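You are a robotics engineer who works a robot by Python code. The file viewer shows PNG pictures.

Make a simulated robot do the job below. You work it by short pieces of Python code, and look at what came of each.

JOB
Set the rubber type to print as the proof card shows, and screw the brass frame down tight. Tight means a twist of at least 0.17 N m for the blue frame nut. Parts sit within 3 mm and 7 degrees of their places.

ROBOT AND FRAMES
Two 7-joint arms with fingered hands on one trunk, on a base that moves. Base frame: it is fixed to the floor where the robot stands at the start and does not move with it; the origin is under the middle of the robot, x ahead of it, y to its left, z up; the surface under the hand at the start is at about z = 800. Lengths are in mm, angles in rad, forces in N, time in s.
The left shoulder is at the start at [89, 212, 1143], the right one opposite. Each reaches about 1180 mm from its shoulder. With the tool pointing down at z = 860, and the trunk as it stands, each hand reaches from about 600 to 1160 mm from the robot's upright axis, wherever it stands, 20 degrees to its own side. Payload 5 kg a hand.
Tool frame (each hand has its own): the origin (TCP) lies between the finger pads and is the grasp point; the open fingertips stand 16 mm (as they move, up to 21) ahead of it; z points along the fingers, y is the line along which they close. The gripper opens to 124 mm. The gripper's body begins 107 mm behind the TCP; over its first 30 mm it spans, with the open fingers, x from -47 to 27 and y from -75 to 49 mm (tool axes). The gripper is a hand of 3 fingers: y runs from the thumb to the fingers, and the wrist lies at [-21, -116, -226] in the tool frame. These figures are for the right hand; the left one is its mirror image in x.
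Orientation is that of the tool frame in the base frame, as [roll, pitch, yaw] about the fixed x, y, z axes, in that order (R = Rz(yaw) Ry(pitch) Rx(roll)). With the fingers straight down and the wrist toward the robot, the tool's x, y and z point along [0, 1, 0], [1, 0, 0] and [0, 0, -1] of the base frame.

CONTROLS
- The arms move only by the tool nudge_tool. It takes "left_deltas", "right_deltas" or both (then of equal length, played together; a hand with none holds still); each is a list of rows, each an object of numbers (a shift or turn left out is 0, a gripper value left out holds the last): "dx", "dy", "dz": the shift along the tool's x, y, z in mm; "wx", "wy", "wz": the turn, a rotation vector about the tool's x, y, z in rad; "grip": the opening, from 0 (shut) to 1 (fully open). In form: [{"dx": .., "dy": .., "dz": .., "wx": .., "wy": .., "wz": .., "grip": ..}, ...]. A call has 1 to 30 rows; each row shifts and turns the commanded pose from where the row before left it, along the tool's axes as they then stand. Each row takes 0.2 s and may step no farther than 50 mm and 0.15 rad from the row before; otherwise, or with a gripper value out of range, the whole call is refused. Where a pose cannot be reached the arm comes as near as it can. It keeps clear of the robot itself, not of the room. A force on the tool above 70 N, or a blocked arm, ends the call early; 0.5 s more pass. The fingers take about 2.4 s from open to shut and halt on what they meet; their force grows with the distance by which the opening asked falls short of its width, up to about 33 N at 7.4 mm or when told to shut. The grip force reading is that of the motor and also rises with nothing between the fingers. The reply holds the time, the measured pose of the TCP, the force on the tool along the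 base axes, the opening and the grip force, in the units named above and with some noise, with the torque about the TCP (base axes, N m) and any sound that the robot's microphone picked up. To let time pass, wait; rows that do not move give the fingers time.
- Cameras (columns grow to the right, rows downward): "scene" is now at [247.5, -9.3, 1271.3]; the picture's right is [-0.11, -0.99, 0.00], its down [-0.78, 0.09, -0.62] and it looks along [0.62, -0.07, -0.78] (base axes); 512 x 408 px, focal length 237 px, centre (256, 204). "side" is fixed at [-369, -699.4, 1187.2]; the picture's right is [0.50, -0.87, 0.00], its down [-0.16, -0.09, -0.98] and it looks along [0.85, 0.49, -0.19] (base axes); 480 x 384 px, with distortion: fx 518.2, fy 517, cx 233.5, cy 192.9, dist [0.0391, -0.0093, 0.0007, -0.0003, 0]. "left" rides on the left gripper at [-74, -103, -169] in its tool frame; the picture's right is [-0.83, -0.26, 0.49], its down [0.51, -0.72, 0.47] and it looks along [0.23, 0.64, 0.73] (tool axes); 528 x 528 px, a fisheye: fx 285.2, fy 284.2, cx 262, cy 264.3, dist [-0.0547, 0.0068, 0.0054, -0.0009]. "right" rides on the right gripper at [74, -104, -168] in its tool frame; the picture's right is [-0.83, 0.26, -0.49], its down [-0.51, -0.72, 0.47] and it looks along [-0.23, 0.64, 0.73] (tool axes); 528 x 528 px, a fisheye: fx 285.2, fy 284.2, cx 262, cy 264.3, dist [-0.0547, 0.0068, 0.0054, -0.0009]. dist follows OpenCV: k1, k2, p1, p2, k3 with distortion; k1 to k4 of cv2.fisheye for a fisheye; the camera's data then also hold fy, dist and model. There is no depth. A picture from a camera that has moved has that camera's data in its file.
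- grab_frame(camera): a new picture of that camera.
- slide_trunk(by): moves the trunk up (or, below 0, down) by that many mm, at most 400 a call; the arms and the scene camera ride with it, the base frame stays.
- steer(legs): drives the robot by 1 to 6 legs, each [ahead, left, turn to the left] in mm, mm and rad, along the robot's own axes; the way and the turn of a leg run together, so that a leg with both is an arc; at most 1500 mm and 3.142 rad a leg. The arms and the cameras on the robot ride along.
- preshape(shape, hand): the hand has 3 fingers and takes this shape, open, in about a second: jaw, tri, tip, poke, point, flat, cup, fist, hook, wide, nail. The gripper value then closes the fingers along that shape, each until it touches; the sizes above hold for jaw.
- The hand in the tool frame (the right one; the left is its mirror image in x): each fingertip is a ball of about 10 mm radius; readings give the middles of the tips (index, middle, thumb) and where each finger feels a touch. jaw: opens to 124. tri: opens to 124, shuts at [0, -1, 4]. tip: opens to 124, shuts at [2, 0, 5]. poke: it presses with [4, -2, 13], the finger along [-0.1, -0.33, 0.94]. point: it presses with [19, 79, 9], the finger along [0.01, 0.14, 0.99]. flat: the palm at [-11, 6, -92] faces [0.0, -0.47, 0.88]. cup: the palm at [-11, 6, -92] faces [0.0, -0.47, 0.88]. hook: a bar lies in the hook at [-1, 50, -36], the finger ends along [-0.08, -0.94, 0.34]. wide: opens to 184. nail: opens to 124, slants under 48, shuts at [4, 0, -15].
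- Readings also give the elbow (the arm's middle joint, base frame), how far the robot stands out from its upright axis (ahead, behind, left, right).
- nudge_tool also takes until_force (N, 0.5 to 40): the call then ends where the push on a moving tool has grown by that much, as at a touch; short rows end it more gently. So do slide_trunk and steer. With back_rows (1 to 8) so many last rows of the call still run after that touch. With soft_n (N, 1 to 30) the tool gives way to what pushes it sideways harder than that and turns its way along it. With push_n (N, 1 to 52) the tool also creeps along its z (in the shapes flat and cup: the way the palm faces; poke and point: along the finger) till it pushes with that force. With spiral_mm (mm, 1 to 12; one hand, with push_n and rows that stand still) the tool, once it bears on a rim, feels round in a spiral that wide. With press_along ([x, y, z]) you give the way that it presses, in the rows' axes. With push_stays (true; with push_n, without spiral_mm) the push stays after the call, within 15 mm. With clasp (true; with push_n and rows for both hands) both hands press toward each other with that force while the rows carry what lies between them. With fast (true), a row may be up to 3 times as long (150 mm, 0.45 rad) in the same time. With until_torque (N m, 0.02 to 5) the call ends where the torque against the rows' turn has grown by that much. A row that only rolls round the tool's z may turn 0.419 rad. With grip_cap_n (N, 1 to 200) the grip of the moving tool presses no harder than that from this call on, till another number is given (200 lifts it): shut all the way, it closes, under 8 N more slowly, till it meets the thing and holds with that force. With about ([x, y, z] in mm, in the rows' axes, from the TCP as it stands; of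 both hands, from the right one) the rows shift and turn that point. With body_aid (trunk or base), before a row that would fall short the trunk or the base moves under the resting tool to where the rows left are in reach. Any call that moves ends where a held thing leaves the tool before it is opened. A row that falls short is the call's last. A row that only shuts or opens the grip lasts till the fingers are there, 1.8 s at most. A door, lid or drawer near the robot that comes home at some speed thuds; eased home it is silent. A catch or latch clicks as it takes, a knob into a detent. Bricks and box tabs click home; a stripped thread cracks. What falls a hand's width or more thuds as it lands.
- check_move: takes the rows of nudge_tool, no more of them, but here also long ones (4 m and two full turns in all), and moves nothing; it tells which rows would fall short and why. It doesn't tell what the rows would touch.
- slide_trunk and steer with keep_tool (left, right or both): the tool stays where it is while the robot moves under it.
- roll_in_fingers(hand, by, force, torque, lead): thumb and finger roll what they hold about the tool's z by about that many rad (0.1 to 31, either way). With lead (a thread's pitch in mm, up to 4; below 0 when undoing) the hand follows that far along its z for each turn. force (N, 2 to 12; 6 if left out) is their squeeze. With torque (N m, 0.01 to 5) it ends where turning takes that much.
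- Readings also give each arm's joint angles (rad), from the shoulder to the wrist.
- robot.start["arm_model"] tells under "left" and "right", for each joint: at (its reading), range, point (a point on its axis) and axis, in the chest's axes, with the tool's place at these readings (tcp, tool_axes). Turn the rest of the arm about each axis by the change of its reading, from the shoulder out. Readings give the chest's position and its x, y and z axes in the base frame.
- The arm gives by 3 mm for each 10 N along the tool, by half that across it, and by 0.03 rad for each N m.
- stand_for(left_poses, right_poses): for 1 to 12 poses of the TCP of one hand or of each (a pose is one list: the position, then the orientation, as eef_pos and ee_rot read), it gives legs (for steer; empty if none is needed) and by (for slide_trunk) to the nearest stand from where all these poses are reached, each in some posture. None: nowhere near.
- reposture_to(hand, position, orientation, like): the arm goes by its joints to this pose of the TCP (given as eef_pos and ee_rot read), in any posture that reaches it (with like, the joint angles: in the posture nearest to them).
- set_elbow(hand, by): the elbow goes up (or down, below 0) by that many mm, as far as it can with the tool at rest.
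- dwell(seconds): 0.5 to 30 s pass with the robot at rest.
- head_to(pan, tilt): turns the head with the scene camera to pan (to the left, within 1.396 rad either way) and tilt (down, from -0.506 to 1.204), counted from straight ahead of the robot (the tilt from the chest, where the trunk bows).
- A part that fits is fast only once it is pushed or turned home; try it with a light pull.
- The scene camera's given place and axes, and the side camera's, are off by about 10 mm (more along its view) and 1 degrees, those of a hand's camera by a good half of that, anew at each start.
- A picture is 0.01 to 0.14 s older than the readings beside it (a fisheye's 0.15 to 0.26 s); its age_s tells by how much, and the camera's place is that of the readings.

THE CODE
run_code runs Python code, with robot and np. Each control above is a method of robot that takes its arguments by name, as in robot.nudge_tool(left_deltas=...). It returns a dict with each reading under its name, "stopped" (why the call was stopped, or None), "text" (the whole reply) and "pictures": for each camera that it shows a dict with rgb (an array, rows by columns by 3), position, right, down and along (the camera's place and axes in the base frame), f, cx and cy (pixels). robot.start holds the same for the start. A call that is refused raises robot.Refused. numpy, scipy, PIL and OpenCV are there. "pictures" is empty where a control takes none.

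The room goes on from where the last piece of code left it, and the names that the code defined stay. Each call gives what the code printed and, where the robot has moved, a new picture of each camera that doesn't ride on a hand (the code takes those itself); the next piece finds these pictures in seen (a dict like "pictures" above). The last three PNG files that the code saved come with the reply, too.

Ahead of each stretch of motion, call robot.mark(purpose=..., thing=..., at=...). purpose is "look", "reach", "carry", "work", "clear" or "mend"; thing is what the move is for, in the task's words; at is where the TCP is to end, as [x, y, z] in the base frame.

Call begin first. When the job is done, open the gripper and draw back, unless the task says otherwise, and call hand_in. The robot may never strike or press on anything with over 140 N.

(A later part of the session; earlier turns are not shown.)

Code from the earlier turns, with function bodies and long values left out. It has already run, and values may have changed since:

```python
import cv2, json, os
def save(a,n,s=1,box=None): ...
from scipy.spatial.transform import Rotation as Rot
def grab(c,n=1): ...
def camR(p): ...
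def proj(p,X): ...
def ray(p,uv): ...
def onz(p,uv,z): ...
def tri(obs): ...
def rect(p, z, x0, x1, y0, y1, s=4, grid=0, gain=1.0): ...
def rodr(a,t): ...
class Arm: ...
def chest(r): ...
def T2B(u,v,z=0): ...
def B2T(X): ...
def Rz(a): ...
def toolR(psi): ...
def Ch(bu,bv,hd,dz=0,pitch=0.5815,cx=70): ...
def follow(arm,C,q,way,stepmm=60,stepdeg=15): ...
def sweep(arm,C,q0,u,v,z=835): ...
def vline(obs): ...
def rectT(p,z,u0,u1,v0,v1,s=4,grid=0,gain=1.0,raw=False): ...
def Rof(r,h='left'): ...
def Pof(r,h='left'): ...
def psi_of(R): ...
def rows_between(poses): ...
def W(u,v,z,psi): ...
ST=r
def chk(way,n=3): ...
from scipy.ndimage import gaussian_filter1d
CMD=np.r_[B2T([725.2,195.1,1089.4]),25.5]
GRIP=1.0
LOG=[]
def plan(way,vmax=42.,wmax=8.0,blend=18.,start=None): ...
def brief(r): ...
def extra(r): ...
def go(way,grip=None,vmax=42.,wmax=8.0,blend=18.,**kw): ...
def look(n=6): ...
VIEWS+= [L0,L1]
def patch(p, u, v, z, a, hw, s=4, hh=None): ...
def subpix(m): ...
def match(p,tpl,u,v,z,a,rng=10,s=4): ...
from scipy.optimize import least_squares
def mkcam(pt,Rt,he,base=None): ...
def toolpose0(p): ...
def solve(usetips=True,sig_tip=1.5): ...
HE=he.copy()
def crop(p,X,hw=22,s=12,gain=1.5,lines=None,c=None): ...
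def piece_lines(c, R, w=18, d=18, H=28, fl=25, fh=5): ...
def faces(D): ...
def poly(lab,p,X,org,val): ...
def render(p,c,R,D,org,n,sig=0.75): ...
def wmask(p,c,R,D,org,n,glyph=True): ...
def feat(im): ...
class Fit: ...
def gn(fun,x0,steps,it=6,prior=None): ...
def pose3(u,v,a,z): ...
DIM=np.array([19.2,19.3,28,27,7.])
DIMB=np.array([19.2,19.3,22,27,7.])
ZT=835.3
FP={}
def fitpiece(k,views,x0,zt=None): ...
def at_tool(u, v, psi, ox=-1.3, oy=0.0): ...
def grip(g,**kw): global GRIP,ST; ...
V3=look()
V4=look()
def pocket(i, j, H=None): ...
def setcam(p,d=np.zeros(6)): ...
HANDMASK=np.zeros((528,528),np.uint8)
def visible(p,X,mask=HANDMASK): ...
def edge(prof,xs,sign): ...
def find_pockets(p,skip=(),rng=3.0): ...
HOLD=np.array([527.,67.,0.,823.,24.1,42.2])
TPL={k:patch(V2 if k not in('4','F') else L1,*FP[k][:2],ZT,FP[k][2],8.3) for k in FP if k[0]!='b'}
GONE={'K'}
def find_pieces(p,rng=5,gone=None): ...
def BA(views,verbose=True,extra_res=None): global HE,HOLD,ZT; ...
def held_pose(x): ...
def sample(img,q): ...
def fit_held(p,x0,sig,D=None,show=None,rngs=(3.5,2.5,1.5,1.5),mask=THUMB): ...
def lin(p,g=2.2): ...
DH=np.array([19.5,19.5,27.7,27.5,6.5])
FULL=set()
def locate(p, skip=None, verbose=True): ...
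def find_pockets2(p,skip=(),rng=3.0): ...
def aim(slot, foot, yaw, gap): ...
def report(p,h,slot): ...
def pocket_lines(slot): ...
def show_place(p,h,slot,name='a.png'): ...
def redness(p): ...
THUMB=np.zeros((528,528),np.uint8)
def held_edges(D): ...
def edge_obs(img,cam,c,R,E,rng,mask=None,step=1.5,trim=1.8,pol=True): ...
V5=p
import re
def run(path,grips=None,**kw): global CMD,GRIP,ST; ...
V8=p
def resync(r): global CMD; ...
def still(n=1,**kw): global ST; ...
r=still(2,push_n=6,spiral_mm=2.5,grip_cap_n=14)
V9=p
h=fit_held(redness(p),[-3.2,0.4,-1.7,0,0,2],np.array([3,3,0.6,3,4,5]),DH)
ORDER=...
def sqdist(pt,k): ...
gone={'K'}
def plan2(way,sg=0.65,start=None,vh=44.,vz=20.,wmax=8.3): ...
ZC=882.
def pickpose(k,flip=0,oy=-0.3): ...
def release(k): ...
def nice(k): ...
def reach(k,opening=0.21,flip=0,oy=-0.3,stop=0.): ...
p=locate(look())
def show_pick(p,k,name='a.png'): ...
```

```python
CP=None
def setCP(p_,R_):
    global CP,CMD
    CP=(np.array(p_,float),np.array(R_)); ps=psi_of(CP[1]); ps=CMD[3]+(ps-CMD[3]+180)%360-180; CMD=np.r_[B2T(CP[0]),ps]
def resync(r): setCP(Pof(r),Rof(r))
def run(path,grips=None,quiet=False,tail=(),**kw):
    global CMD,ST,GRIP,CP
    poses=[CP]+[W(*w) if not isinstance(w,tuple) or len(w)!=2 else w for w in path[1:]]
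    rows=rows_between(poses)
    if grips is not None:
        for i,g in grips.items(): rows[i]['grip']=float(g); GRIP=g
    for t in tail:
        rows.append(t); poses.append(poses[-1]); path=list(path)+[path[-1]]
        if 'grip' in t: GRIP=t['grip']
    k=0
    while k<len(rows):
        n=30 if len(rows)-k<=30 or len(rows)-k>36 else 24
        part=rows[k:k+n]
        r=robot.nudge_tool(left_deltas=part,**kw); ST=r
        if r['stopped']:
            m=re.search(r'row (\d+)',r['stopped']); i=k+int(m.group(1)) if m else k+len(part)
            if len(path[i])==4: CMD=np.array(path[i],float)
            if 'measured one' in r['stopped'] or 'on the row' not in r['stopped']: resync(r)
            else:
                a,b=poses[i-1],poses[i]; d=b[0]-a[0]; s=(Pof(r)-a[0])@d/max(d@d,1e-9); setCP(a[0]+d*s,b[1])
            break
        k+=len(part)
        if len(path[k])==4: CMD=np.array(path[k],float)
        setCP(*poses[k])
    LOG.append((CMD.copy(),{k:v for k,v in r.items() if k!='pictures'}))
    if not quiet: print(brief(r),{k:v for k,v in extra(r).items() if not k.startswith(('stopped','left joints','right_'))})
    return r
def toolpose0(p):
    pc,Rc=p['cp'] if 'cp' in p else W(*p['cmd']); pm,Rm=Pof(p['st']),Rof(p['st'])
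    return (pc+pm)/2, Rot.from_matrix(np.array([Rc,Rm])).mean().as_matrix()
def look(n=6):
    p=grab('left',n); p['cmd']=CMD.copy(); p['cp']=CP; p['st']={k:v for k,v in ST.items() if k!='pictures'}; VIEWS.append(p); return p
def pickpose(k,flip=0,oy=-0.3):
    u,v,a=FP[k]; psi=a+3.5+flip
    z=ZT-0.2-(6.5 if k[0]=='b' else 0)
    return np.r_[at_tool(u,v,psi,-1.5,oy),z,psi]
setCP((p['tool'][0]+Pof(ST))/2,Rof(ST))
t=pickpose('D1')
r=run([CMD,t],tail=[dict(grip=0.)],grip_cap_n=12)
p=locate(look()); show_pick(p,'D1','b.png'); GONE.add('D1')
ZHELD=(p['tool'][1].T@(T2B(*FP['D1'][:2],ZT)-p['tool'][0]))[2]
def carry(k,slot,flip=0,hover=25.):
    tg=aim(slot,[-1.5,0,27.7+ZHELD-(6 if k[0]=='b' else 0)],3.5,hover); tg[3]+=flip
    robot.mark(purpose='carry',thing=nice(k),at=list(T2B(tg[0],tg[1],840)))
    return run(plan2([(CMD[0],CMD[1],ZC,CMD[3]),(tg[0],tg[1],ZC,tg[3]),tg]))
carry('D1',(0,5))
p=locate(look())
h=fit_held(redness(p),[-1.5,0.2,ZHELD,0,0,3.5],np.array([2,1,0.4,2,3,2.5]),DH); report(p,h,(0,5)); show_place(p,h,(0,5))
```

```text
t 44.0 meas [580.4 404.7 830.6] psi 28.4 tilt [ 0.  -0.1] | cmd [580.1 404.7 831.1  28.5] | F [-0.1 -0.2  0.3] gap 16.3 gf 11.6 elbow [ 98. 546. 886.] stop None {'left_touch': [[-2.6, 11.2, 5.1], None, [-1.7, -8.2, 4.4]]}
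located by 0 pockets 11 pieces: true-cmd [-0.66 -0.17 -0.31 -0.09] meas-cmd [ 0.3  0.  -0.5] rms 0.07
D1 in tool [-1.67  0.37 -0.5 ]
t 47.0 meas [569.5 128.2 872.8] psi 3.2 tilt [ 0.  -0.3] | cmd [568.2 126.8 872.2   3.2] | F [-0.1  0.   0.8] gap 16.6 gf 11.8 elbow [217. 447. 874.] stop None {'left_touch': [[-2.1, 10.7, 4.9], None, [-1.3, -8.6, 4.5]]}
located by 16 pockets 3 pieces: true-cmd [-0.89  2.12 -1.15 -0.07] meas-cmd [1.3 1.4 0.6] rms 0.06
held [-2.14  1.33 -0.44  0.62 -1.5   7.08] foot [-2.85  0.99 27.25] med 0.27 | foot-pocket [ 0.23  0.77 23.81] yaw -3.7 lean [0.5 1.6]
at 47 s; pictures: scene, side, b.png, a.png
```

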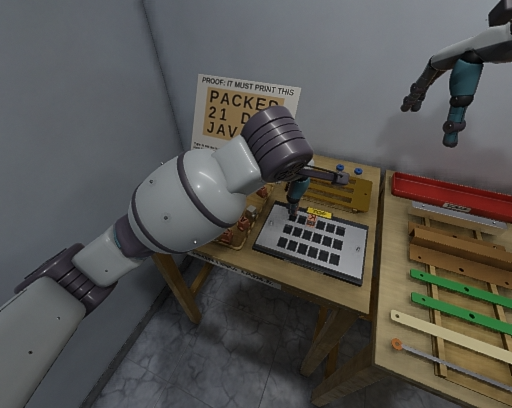

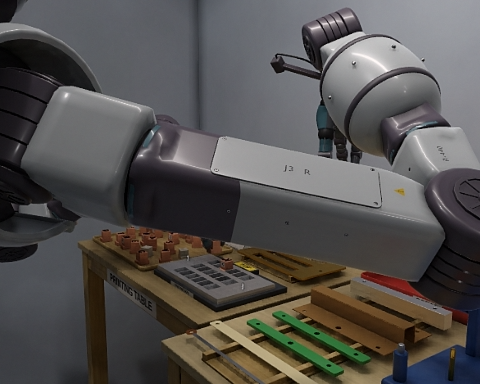

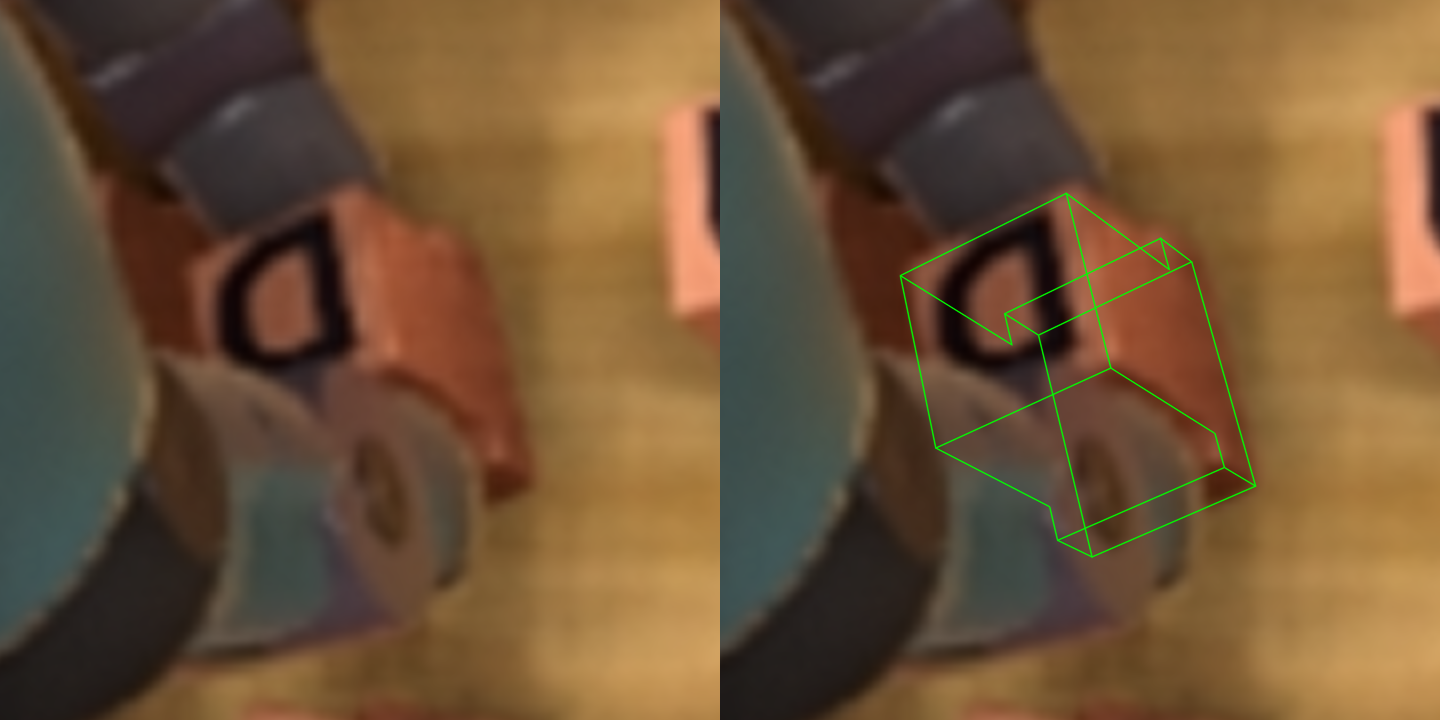

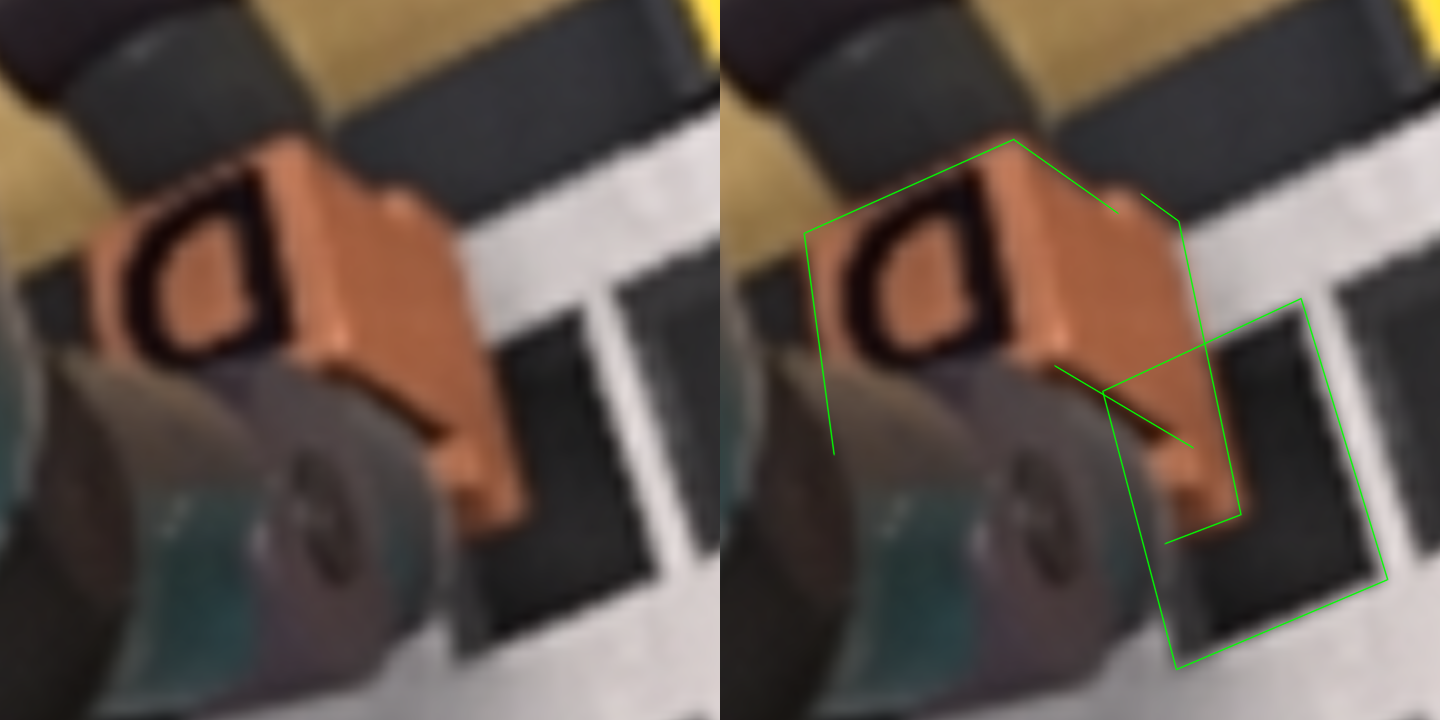

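```python
def redness(p):
    L=(p['f32']/255.)**2.2*1000; q=dict(p)
    pts=[proj(p,T2B(u,v,HOLD[3])) for u in (465,505,547) for v in (-20,20,60,100,150)]
    cs=np.array([L[int(y),int(x)] for x,y in pts if 0<x<527 and 0<y<527 and not HANDMASK[int(y),int(x)]])
    rg=cs[:,0]/np.maximum(cs[:,1],1e-3); ok=(cs[:,1]>60)&(rg<1.4)
    k=np.median(rg[ok]) if ok.sum()>2 else 1.15
    F=L[...,0]-k*L[...,1]
    q['f32']=np.repeat(F[...,None],3,-1).astype(np.float32); q['k']=k; return q
def fit_held(p,x0,sig,D=None,mask=THUMB,stages=None):
    D=DH if D is None else D
    cam=mkcam(np.zeros(3),np.eye(3),HE); x=np.array(x0,float); x0=np.array(x0,float); E=held_edges(D)
    red=redness(p)['f32']; li=lin(p)['f32']
    for img,rng,pol in stages or [(red,3.5,True),(red,2.,True),(li,1.0,False),(li,0.8,False)]:
        img={'red':red,'lin':li}[img] if isinstance(img,str) else img
        O=edge_obs(img,cam,*held_pose(x),E,rng,mask,pol=pol)
        X=np.array([o[0] for o in O]); Q=np.array([o[1] for o in O]); N=np.array([o[2] for o in O]); Wt=np.array([o[3] for o in O])
        def res(x):
            c,R=held_pose(x); e=((proj(cam,c+X@R.T)-Q)*N).sum(1)*Wt/0.45
            return np.r_[np.sign(e)*np.sqrt(np.log1p(e**2)),(x-x0)/sig]
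        s=least_squares(res,x); x=s.x
    c,R=held_pose(x); e=((proj(cam,c+X@R.T)-Q)*N).sum(1)
    return dict(x=x,foot=c-R[:,2]*D[2],R=R,n=len(O),med=np.median(np.abs(e)),Q=Q)
def glyph_fit(p,k,x0):
    # the letter's face, as seen in the tray, matched in the tool frame
    cam=mkcam(np.zeros(3),np.eye(3),HE); t=TPL[k][...,0]; n=t.shape[0]; g=(np.arange(n)+.5)/4-n/8; Xr,Yd=np.meshgrid(g,g)
    loc=np.stack([-Yd,-Xr,np.zeros_like(Xr)],-1); img=cv2.GaussianBlur(p['f32'].astype(np.float32),(0,0),0.8)
    def px(y):
        c,R=held_pose([y[0],y[1],x0[2],x0[3],x0[4],y[2]]); return proj(cam,c+loc@R.T)
    y0=np.array([x0[0],x0[1],x0[5]]); q=px(y0); m=cv2.dilate(THUMB,np.ones((3,3),np.uint8))[q[...,1].round().astype(int),q[...,0].round().astype(int)]==0
    from scipy.ndimage import map_coordinates
    def res(y):
        q=px(y)[m]; a=map_coordinates(img[...,0],[q[:,1],q[:,0]],order=1); A=np.c_[a,np.ones(len(a)),a*Xr[m],a*Yd[m]]
        return (A@np.linalg.lstsq(A,t[m],rcond=None)[0]-t[m])/t[m].std()
    s=least_squares(res,y0,diff_step=None,x_scale=[1,1,4]); return s.x,1-np.mean(s.fun**2)
VD=p; print(redness(p)['k'])
for nm,q,k,z in [('V3',V3,'K',-1.7),('V4',V4,'K',-1.7),('V5',V5,'K',-1.7),('VD',VD,'D1',ZHELD)]:
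    for st in ([('red',3.5,True),('red',2,True),('red',1.5,True)],None):
        h=fit_held(q,[-2,0.3,z,0,0,3.5],np.array([2,1,0.4,2,3,2.5]),stages=st); print(nm,h['x'].round(1),h['foot'].round(2),h['n'],round(h['med'],2))
    print('   glyph',*[np.round(a,2) for a in glyph_fit(q,k,h['x'])])
report(p,h,(0,5)); show_place(p,h,(0,5))
```

```text
1.0939245
V3 [-3.   0.5 -1.7  1.6 -0.6  0.6] [-3.3  -0.3  25.96] 49 0.31
V3 [-2.9  0.5 -1.8  2.4 -0.6  2.2] [-3.15 -0.67 25.91] 50 0.17
   glyph [-2.7   0.89  2.49] 0.97
V4 [-2.1  0.5 -1.7  1.  -3.   4.8] [-3.57 -0.02 25.92] 45 0.23
V4 [-2.5  0.4 -1.7  0.8 -2.   4.3] [-3.42 -0.   25.94] 49 0.17
   glyph [-2.73  0.74  3.72] 0.97
V5 [-3.5  0.2 -1.6 -1.2  0.2  2.1] [-3.44  0.79 26.09] 48 0.16
V5 [-3.3  0.4 -1.6 -0.3 -0.3  1.7] [-3.49  0.54 26.14] 52 0.21
   glyph [-3.37  0.42  1.7 ] 0.97
VD [-2.   1.3 -0.5  0.7 -1.9  7.1] [-2.89  0.93 27.2 ] 48 0.28
VD [-2.3  1.3 -0.5  1.2 -0.8  5.7] [-2.7   0.74 27.18] 48 0.16
   glyph [-1.69  1.9   5.12] 0.97
held [-2.33  1.33 -0.51  1.18 -0.84  5.7 ] foot [-2.7   0.74 27.18] med 0.16 | foot-pocket [-0.03  0.91 23.88] yaw -2.3 lean [1. 1.]
at 47 s; pictures: a.png
```

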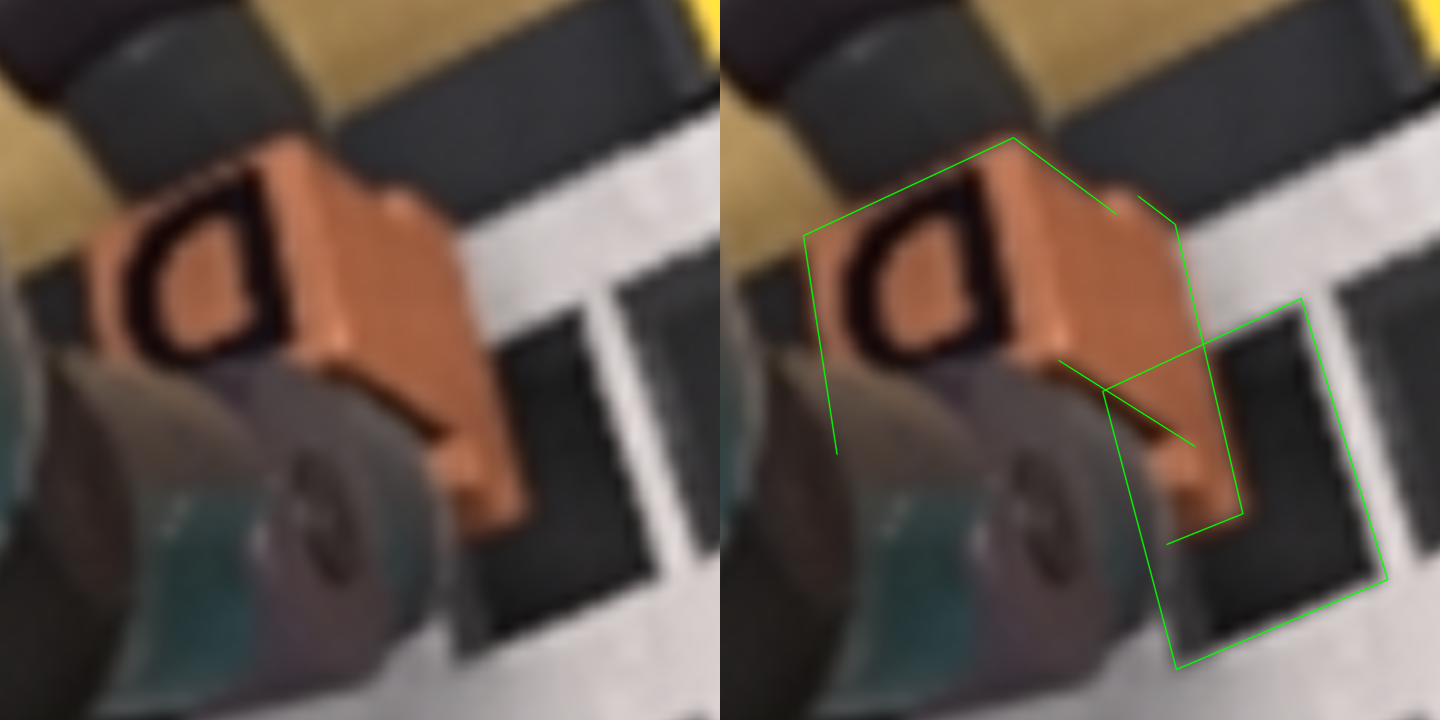

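```python
def insert(k,slot,p,foot,yaw,flip=0,push=5,spiral=3):
    global ST
    tg=aim(slot,foot,yaw,2.5) if not flip else None
    err=p['true']-p['cmd']; tg[:3]-=0.7*err[:3]
    run(plan2([(tg[0],tg[1],CMD[2]-6,tg[3]),tg],sg=0.5,vz=14),quiet=True)
    robot.mark(purpose='work',thing=nice(k),at=list(T2B(tg[0],tg[1],tg[2]-10.5)))
    t0=ST['t']
    r=still(1,push_n=push,spiral_mm=spiral); resync(r)
    LOG.append((CMD.copy(),{k:v for k,v in r.items() if k!='pictures'}))
    print(brief(r)); print('  took %.1f s, went'%(r['t']-t0),r.get('the left tool went since the first touch'),'touch',r.get('left_touch'),'foot z %.1f'%(CMD[2]-foot[2]-HOLD[3]),{k:v for k,v in r.items() if 'sound' in k})
    return r
r=insert('D1',(0,5),p,h['foot'],5.3)
p=locate(look()); print('foot z by vision %.1f'%(p['true'][2]-h['foot'][2]-HOLD[3]))
save(crop(p,None,60,8,1.7,c=(268,322)),'a.png')
```

```text
t 51.5 meas [568.9 127.2 839.4] psi 4.4 tilt [0.7 0.3] | cmd [568.9 127.2 839.4   4.4] | F [-0.4  0.1  0.3] gap 17.3 gf 11.6 elbow [202. 444. 859.] stop stopped in row 1 (left hand): it sank and bears again, or is held from two sides; the commanded pose is now the measured one
  took 3.4 s, went [-0.4, -0.1, -8.6] touch [[-1.7, 10.3, 4.4], None, [-1.0, -9.1, 3.5]] foot z -7.8 {}
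located by 13 pockets 2 pieces: true-cmd [-1.65  0.46 -1.16  0.06] meas-cmd [0. 0. 0.] rms 0.04
foot z by vision -8.9
at 51 s; pictures: scene, side, a.png
```

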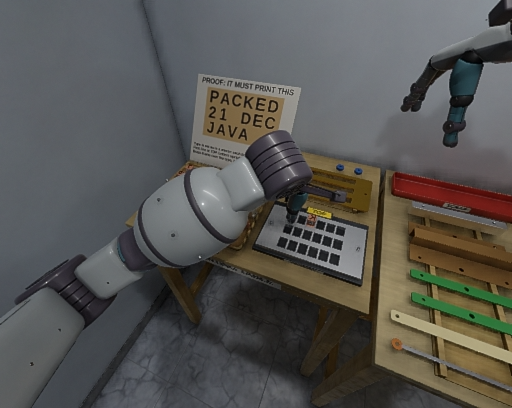

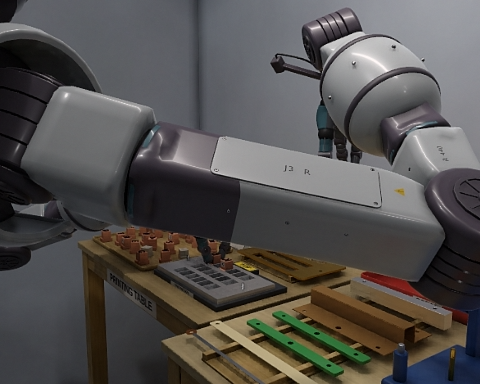

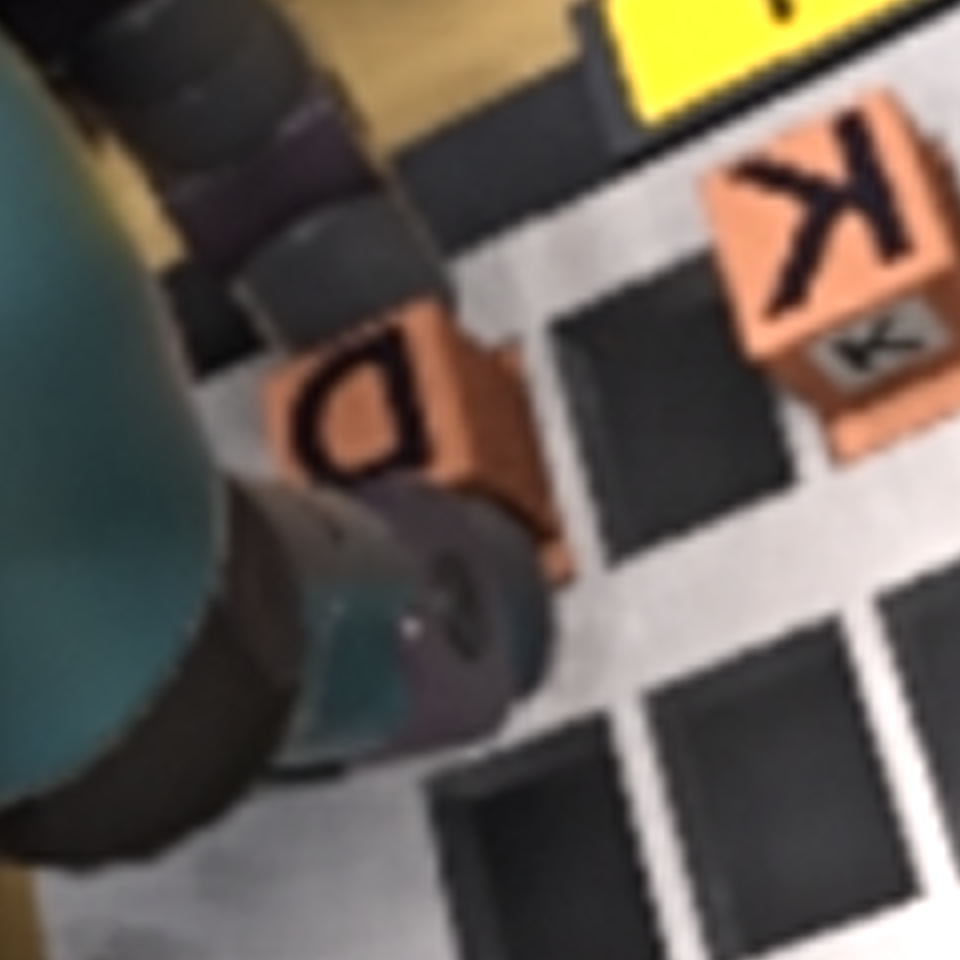

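```python
class Halt(Exception): pass
PLACED={(0,3):'K'}
def take(k,opening=0.21,flip=0,oy=-0.3):
    global ZHELD
    r=reach(k,opening,flip,oy)
    if r['stopped']: raise Halt('reach stopped')
    t=pickpose(k,flip,oy); u,v,a=FP[k]; X=T2B(u,v,ZT-(6 if k[0]=='b' else 0))
    p=look(4); clear=p['f32'][300:420,300:420].std()>12
    if clear: locate(p,verbose=False)
    else: VIEWS.pop(); setcam(p)
    ok=clear and len(p['obs'])+len(p['pk'])>=3
    pt,Rt=p['tool'] if ok else ((CP[0]+Pof(r))/2,Rof(r))
    x=Rt.T@(X-pt); want=W(*t)[1].T@(X-W(*t)[0]); e=x-want
    print('  camera',('ok' if ok else 'blind'),k,'in tool',x.round(1))
    if np.abs(e).max()>4 or np.linalg.norm(r['left_contact_force'])>4: raise Halt('off at pick')
    if abs(e[2])>1.2 or abs(e[0])>2 or abs(e[1])>2:
        d=B2T(Rt@e); setCP(CP[0]-Rt@e,CP[1]); r=run([CMD,t],tail=[dict(grip=0.)],grip_cap_n=12); x=want
    else: r=grip(0,grip_cap_n=12)
    ZHELD=x[2]; tc=r.get('left_touch')
    if not tc or tc[0] is None or tc[2] is None or not 13<r['left_finger_gap']<19.5: raise Halt('bad grip')
    GONE.add(k)
def hover(k,slot,flip=0):
    r=carry(k,slot,flip)
    if r['stopped']: raise Halt('carry stopped')
    p=locate(look())
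    h=fit_held(p,[-1.7,0.5,ZHELD,0.5,0,4],np.array([2,1,0.5,2,3,2.5])); g,sc=glyph_fit(p,k,h['x'])
    report(p,h,slot); print('  glyph',g.round(1),round(sc,2)); show_place(p,h,slot)
    if sc<0.85 or abs(g[2]-h['x'][5])>3 or np.abs(g[:2]-h['x'][:2]).max()>1.6 or np.abs(h['x'][3:5]).max()>6: raise Halt('fit doubtful')
    return p,h['foot'],(g[2]+h['x'][5])/2
def seat(k,slot,p,foot,yaw):
    r=insert(k,slot,p,foot,yaw)
    q=locate(look(4),verbose=False); fz=q['true'][2]-foot[2]-HOLD[3]; print('  foot z by vision %.1f'%fz)
    save(crop(q,None,90,5,1.6,c=(280,322)),'b.png')
    if fz>-5.5 or 'sank' not in (r['stopped'] or ''): raise Halt('not seated')
    FULL.add(slot); PLACED[slot]=k
def grip(g,**kw):
    global ST,GRIP
    r=robot.nudge_tool(left_deltas=[dict(grip=float(g))],**kw); ST=r; GRIP=g
    LOG.append((CMD.copy(),{k:v for k,v in r.items() if k!='pictures'}))
    print('  grip gap %.1f gf %.1f touch %s tips %s F %s'%(r['left_finger_gap'],r['left_finger_force'],r.get('left_touch'),r['left_fingertips'][::2],r['left_contact_force'])); return r
FULL.add((0,5)); PLACED[(0,5)]='D1'; LAST='D1'
def cycle(k,slot,**kw):
    global LAST
    print('=====',k,slot)
    release(LAST); take(k,**kw); LAST=k
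    seat(k,slot,*hover(k,slot))
cycle('E1',(0,4))
```

```text
===== E1 (0, 4)
  grip gap 21.2 gf 0.0 touch [None, None, [-3.8, -20.2, 12.5]] tips [[-1.8, 20.1, 4.8], [-1.2, -19.5, 3.5]] F [-0.3, -0.2, 0.6]
t 57.0 meas [636.7 234.7 830.8] psi -109.4 tilt [-0.3 -0.2] | cmd [ 635.8  235.4  831.1 -109.7] | F [-0.4 -1.  -0.2] gap 27.6 gf 0.1 elbow [277. 451. 969.] stop None {}
  camera blind E1 in tool [-2.  -0.5 -0.3]
  grip gap 16.9 gf 12.0 touch [[-1.9, 10.4, 4.9], None, [0.2, -9.7, 3.5]] tips [[-1.7, 17.2, 5.3], [0.3, -17.9, 2.9]] F [0.2, 0.1, -0.5]
t 62.7 meas [568.7 103.4 873.6] psi 3.1 tilt [-0.1 -0. ] | cmd [568.1 102.8 872.3   3.2] | F [-0.  -0.2  0. ] gap 18.6 gf 12.2 elbow [239. 459. 912.] stop None {'left_touch': [[-2.1, 10.5, 4.1], None, [-1.8, -9.6, 3.3]]}
located by 15 pockets 2 pieces: true-cmd [-1.26  0.61 -0.55 -0.06] meas-cmd [0.6 0.6 1.3] rms 0.04
held [-3.11  0.94 -0.27 -0.15 -0.9   4.57] foot [-3.55  1.   27.43] med 0.19 | foot-pocket [-0.15 -1.42 24.39] yaw -1.1 lean [-0.2  1. ]
  glyph [-3.3  2.8  2.8] 0.9
Traceback (most recent call last):
  File "code38", line 48, in <module>
    cycle('E1',(0,4))
    ~~~~~^^^^^^^^^^^^
  File "code38", line 47, in cycle
    seat(k,slot,*hover(k,slot))
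                 ~~~~~^^^^^^^^
  File "code38", line 29, in hover
    if sc<0.85 or abs(g[2]-h['x'][5])>3 or np.abs(g[:2]-h['x'][:2]).max()>1.6 or np.abs(h['x'][3:5]).max()>6: raise Halt('fit doubtful')
                                                                                                              ^^^^^^^^^^^^^^^^^^^^^^^^^^
Halt: fit doubtful
at 63 s; pictures: scene, side, a.png
```

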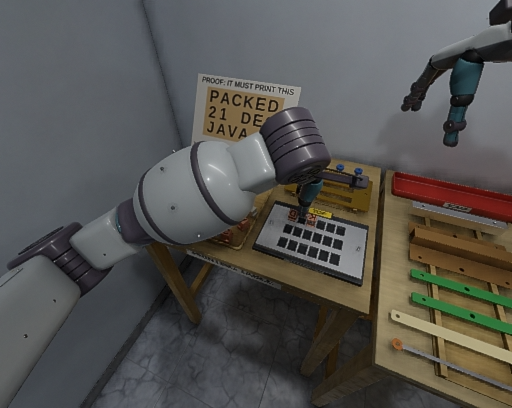

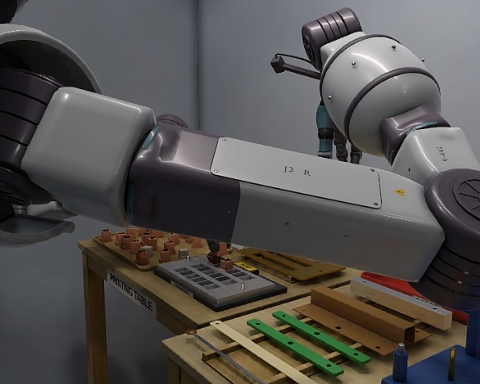

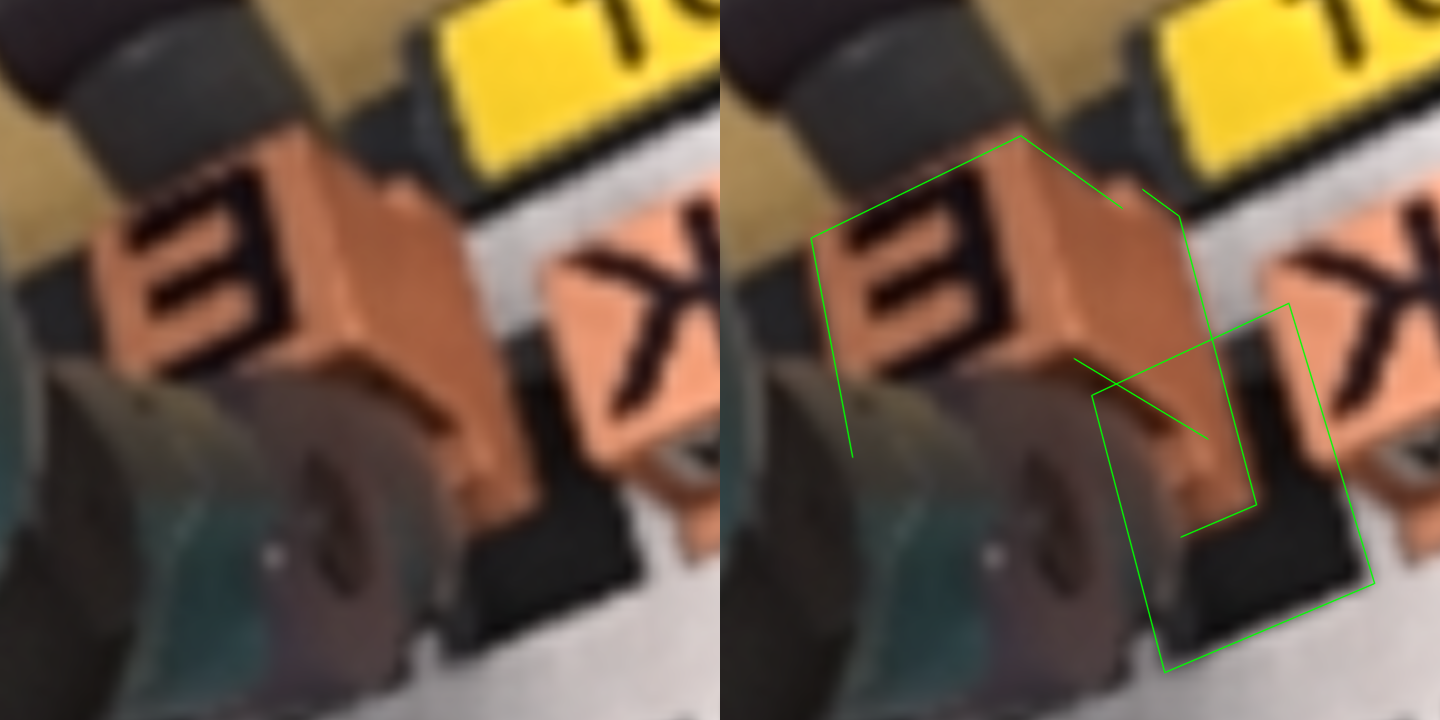

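```python
def hover(k,slot,flip=0):
    r=carry(k,slot,flip)
    if r['stopped']: raise Halt('carry stopped')
    return measure(k,slot)
def measure(k,slot,p=None):
    p=p or locate(look())
    h=fit_held(p,[-2,0.6,ZHELD,0.5,0,4],np.array([2,1,0.5,2,3,2.5])); g,sc=glyph_fit(p,k,h['x'])
    report(p,h,slot); print('  glyph',g.round(1),round(sc,2)); show_place(p,h,slot)
    if sc<0.7 or abs(g[2]-h['x'][5])>5 or np.abs(g[:2]-h['x'][:2]).max()>2.3 or np.abs(h['x'][3:5]).max()>6: raise Halt('fit doubtful')
    w=0.45 if sc>0.94 else 0.25
    return p,h['foot'],w*g[2]+(1-w)*h['x'][5]
seat('E1',(0,4),*measure('E1',(0,4),VIEWS[-1]))
cycle('P',(0,0))
```

```text
held [-3.11  0.99 -0.25 -0.01 -0.9   4.53] foot [-3.55  0.98 27.45] med 0.17 | foot-pocket [-0.18 -1.42 24.37] yaw -1.1 lean [-0.  1.]
  glyph [-3.3  2.8  2.7] 0.9
t 82.1 meas [568.  102.6 838.9] psi 4.3 tilt [0.1 0.1] | cmd [568.  102.6 838.9   4.3] | F [2.4 3.9 0.2] gap 17.8 gf 11.8 elbow [224. 450. 885.] stop None
  took 18.3 s, went [-1.5, -2.2, 0.3] touch [[-1.8, 11.2, 5.1], None, [0.1, -9.1, 3.5]] foot z -8.5 {}
  foot z by vision -9.6
Traceback (most recent call last):
  File "code39", line 13, in <module>
    seat('E1',(0,4),*measure('E1',(0,4),VIEWS[-1]))
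    ~~~~^^^^^^^^^^^^^^^^^^^^^^^^^^^^^^^^^^^^^^^^^^^
  File "code38", line 35, in seat
    if fz>-5.5 or 'sank' not in (r['stopped'] or ''): raise Halt('not seated')
                                                      ^^^^^^^^^^^^^^^^^^^^^^^^
Halt: not seated
at 82 s; pictures: scene, side, a.png, b.png
```

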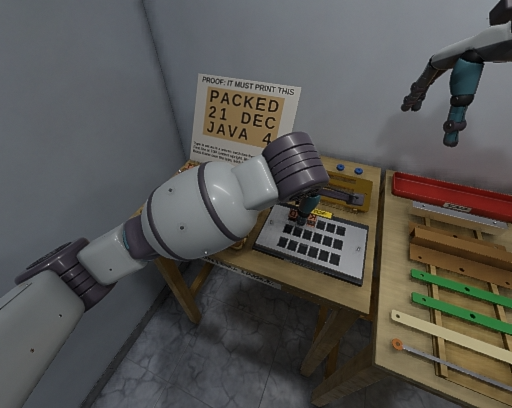

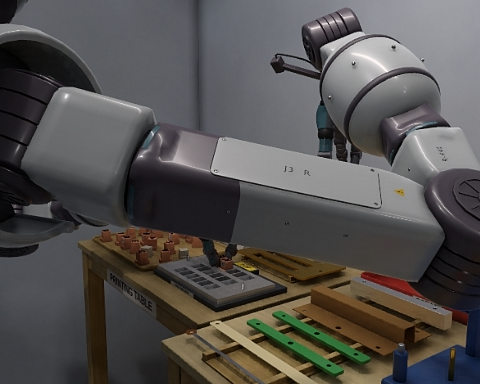

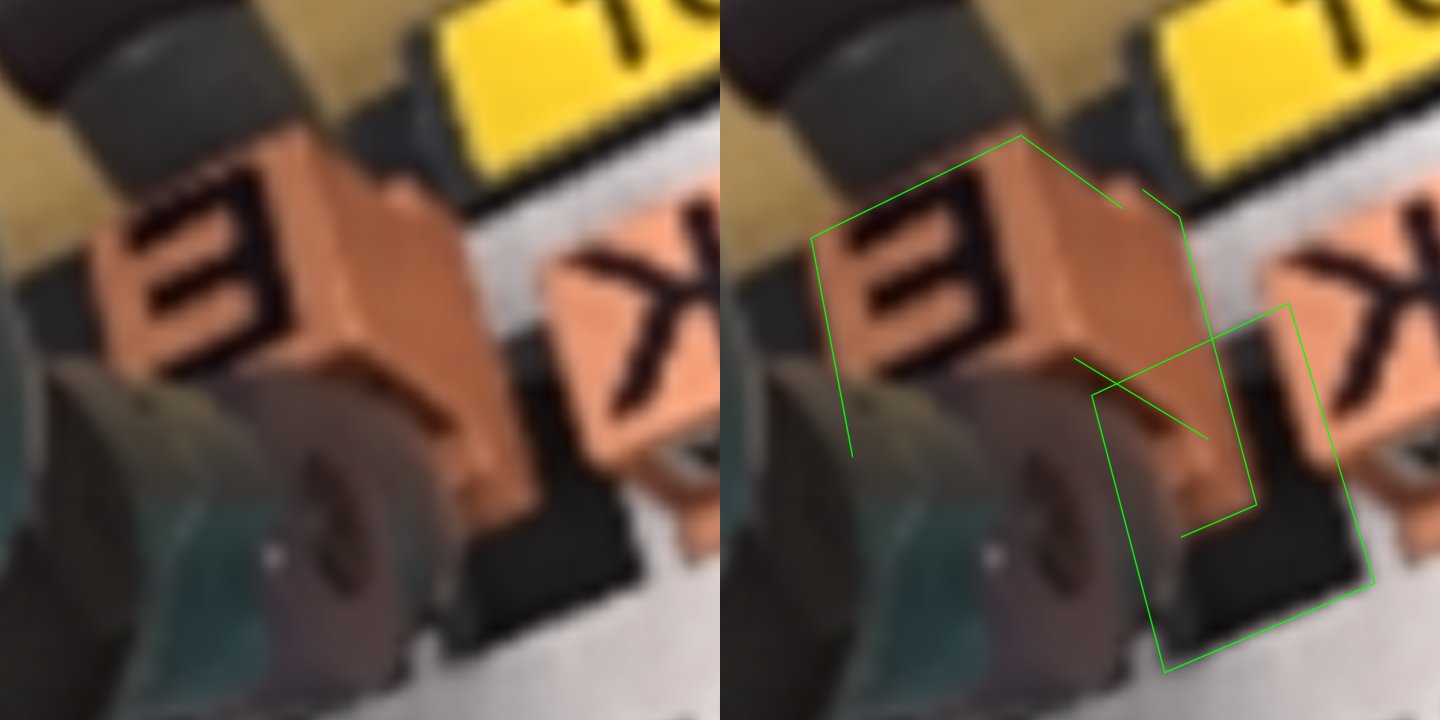

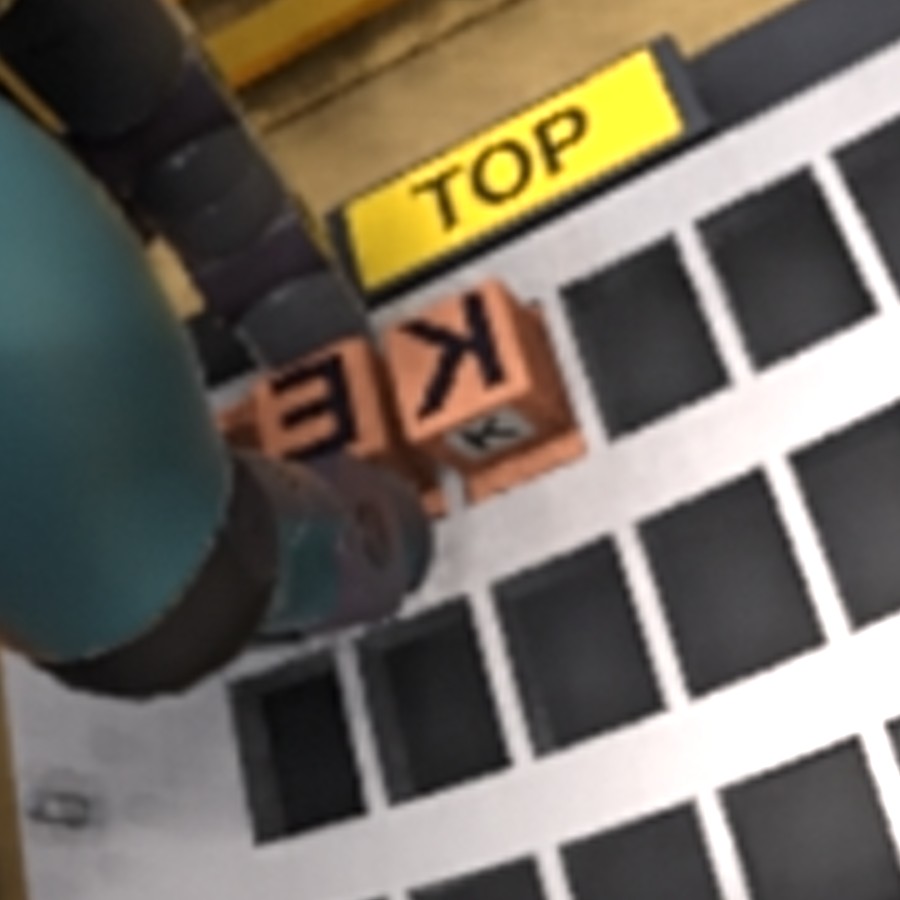

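```python
FULL.add((0,4)); PLACED[(0,4)]='E1'
def insert(k,slot,p,foot,yaw,push=5,spiral=3,depth=7.5):
    global ST
    tg=aim(slot,foot,yaw,0)
    err=p['true']-p['cmd']; tg[:3]-=0.7*err[:3]
    z0=CMD[2]-tg[2]; c0=CMD.copy(); path=[c0]
    hs=list(np.linspace(z0,3,6)[1:])+[1.2,-0.4,-2]+list(np.linspace(-2,-depth,3)[1:])
    for i,hh in enumerate(hs):
        f=min((i+1)/2,1); w=c0+(tg-c0)*f; w[2]=tg[2]+hh; path.append(w)
    t0=ST['t']
    r=run(path,quiet=True,until_force=3)
    fz=B2T(Pof(r))[2]-foot[2]-HOLD[3]; how='straight in'
    if r['stopped'] and fz>-4.5:
        robot.mark(purpose='work',thing=nice(k),at=list(T2B(tg[0],tg[1],tg[2]-8.5)))
        how='rim at %.1f, spiral'%fz
        r=still(1,push_n=push,spiral_mm=spiral); resync(r)
        LOG.append((CMD.copy(),{k:v for k,v in r.items() if k!='pictures'}))
    print(brief(r)); print('  ',how,'took %.1f s, went'%(r['t']-t0),r.get('the left tool went since the first touch'),'touch',r.get('left_touch'),{k:v for k,v in r.items() if 'sound' in k})
    return r
def seat(k,slot,p,foot,yaw,**kw):
    r=insert(k,slot,p,foot,yaw,**kw)
    q=locate(look(4),verbose=False); fz=q['true'][2]-foot[2]-HOLD[3]; print('  foot z by vision %.1f'%fz,'n',len(q['pk']),len(q['obs']))
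    save(crop(q,None,90,5,1.6,c=(280,322)),'b.png')
    if fz>(-5.5 if k[0]!='b' else -2.5): raise Halt('not seated')
    FULL.add(slot); PLACED[slot]=k
def release(k):
    global GRIP
    robot.mark(purpose='clear',thing=nice(k),at=list(T2B(CMD[0],CMD[1],ZC)))
    if CMD[2]<840: r=run([CMD,CMD+[0,0,min(840.5-CMD[2],1.8),0]],tail=[dict(grip=0.175)],quiet=True); print('  released',r['left_finger_gap'],r.get('left_touch'),r['left_contact_force'])
    else: r=grip(0.175)
    return r
cycle('P',(0,0))
```

```text
===== P (0, 0)
  released 19.7 [[-1.1, 12.1, 5.2], None, None] [0.6, 0.4, 0.2]
t 87.0 meas [605.7 488.8 829.2] psi 89.1 tilt [-0.1 -0.1] | cmd [605.1 491.  831.1  89.4] | F [-1.1 -0.2  1. ] gap 25.9 gf 0.1 elbow [ 186.  565. 1035.] stop None {}
  camera ok P in tool [-2.3  2.5 -1.1]
t 88.5 meas [607.5 491.5 829.8] psi 88.9 tilt [-0.1 -0.2] | cmd [605.1 491.  831.1  89.4] | F [-1.1 -0.5 -0.7] gap 12.4 gf 11.7 elbow [ 186.  568. 1039.] stop None {'left_touch': [[-1.7, 7.7, 5.9], None, [-0.2, -12.0, 3.8]]}
Traceback (most recent call last):
  File "code40", line 33, in <module>
    cycle('P',(0,0))
    ~~~~~^^^^^^^^^^^
  File "code38", line 46, in cycle
    release(LAST); take(k,**kw); LAST=k
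                   ~~~~^^^^^^^^
  File "code38", line 21, in take
    if not tc or tc[0] is None or tc[2] is None or not 13<r['left_finger_gap']<19.5: raise Halt('bad grip')
                                                                                     ^^^^^^^^^^^^^^^^^^^^^^
Halt: bad grip
at 88 s; pictures: scene, side
```

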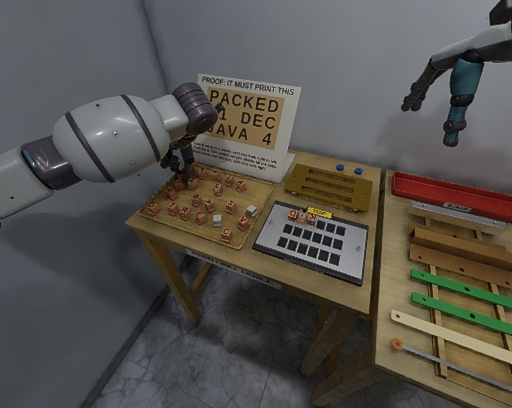

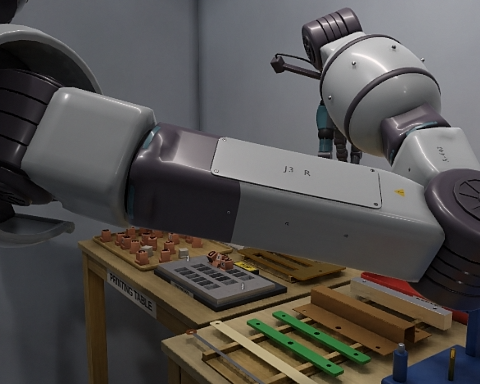

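```python
Dd=grab('side',10); Rr=grab('right',10); Sc=grab('scene',10)
save(Dd['rgb'],'a.png',14,(185,240,265,290))
a=np.clip(rectT(Rr,838,480,630,-20,180,5,20,1.1),0,255)
save(a,'b.png')
save(Sc['rgb'],'c.png',14,(275,195,355,250))
```

```text
at 88 s; pictures: a.png, b.png, c.png
```

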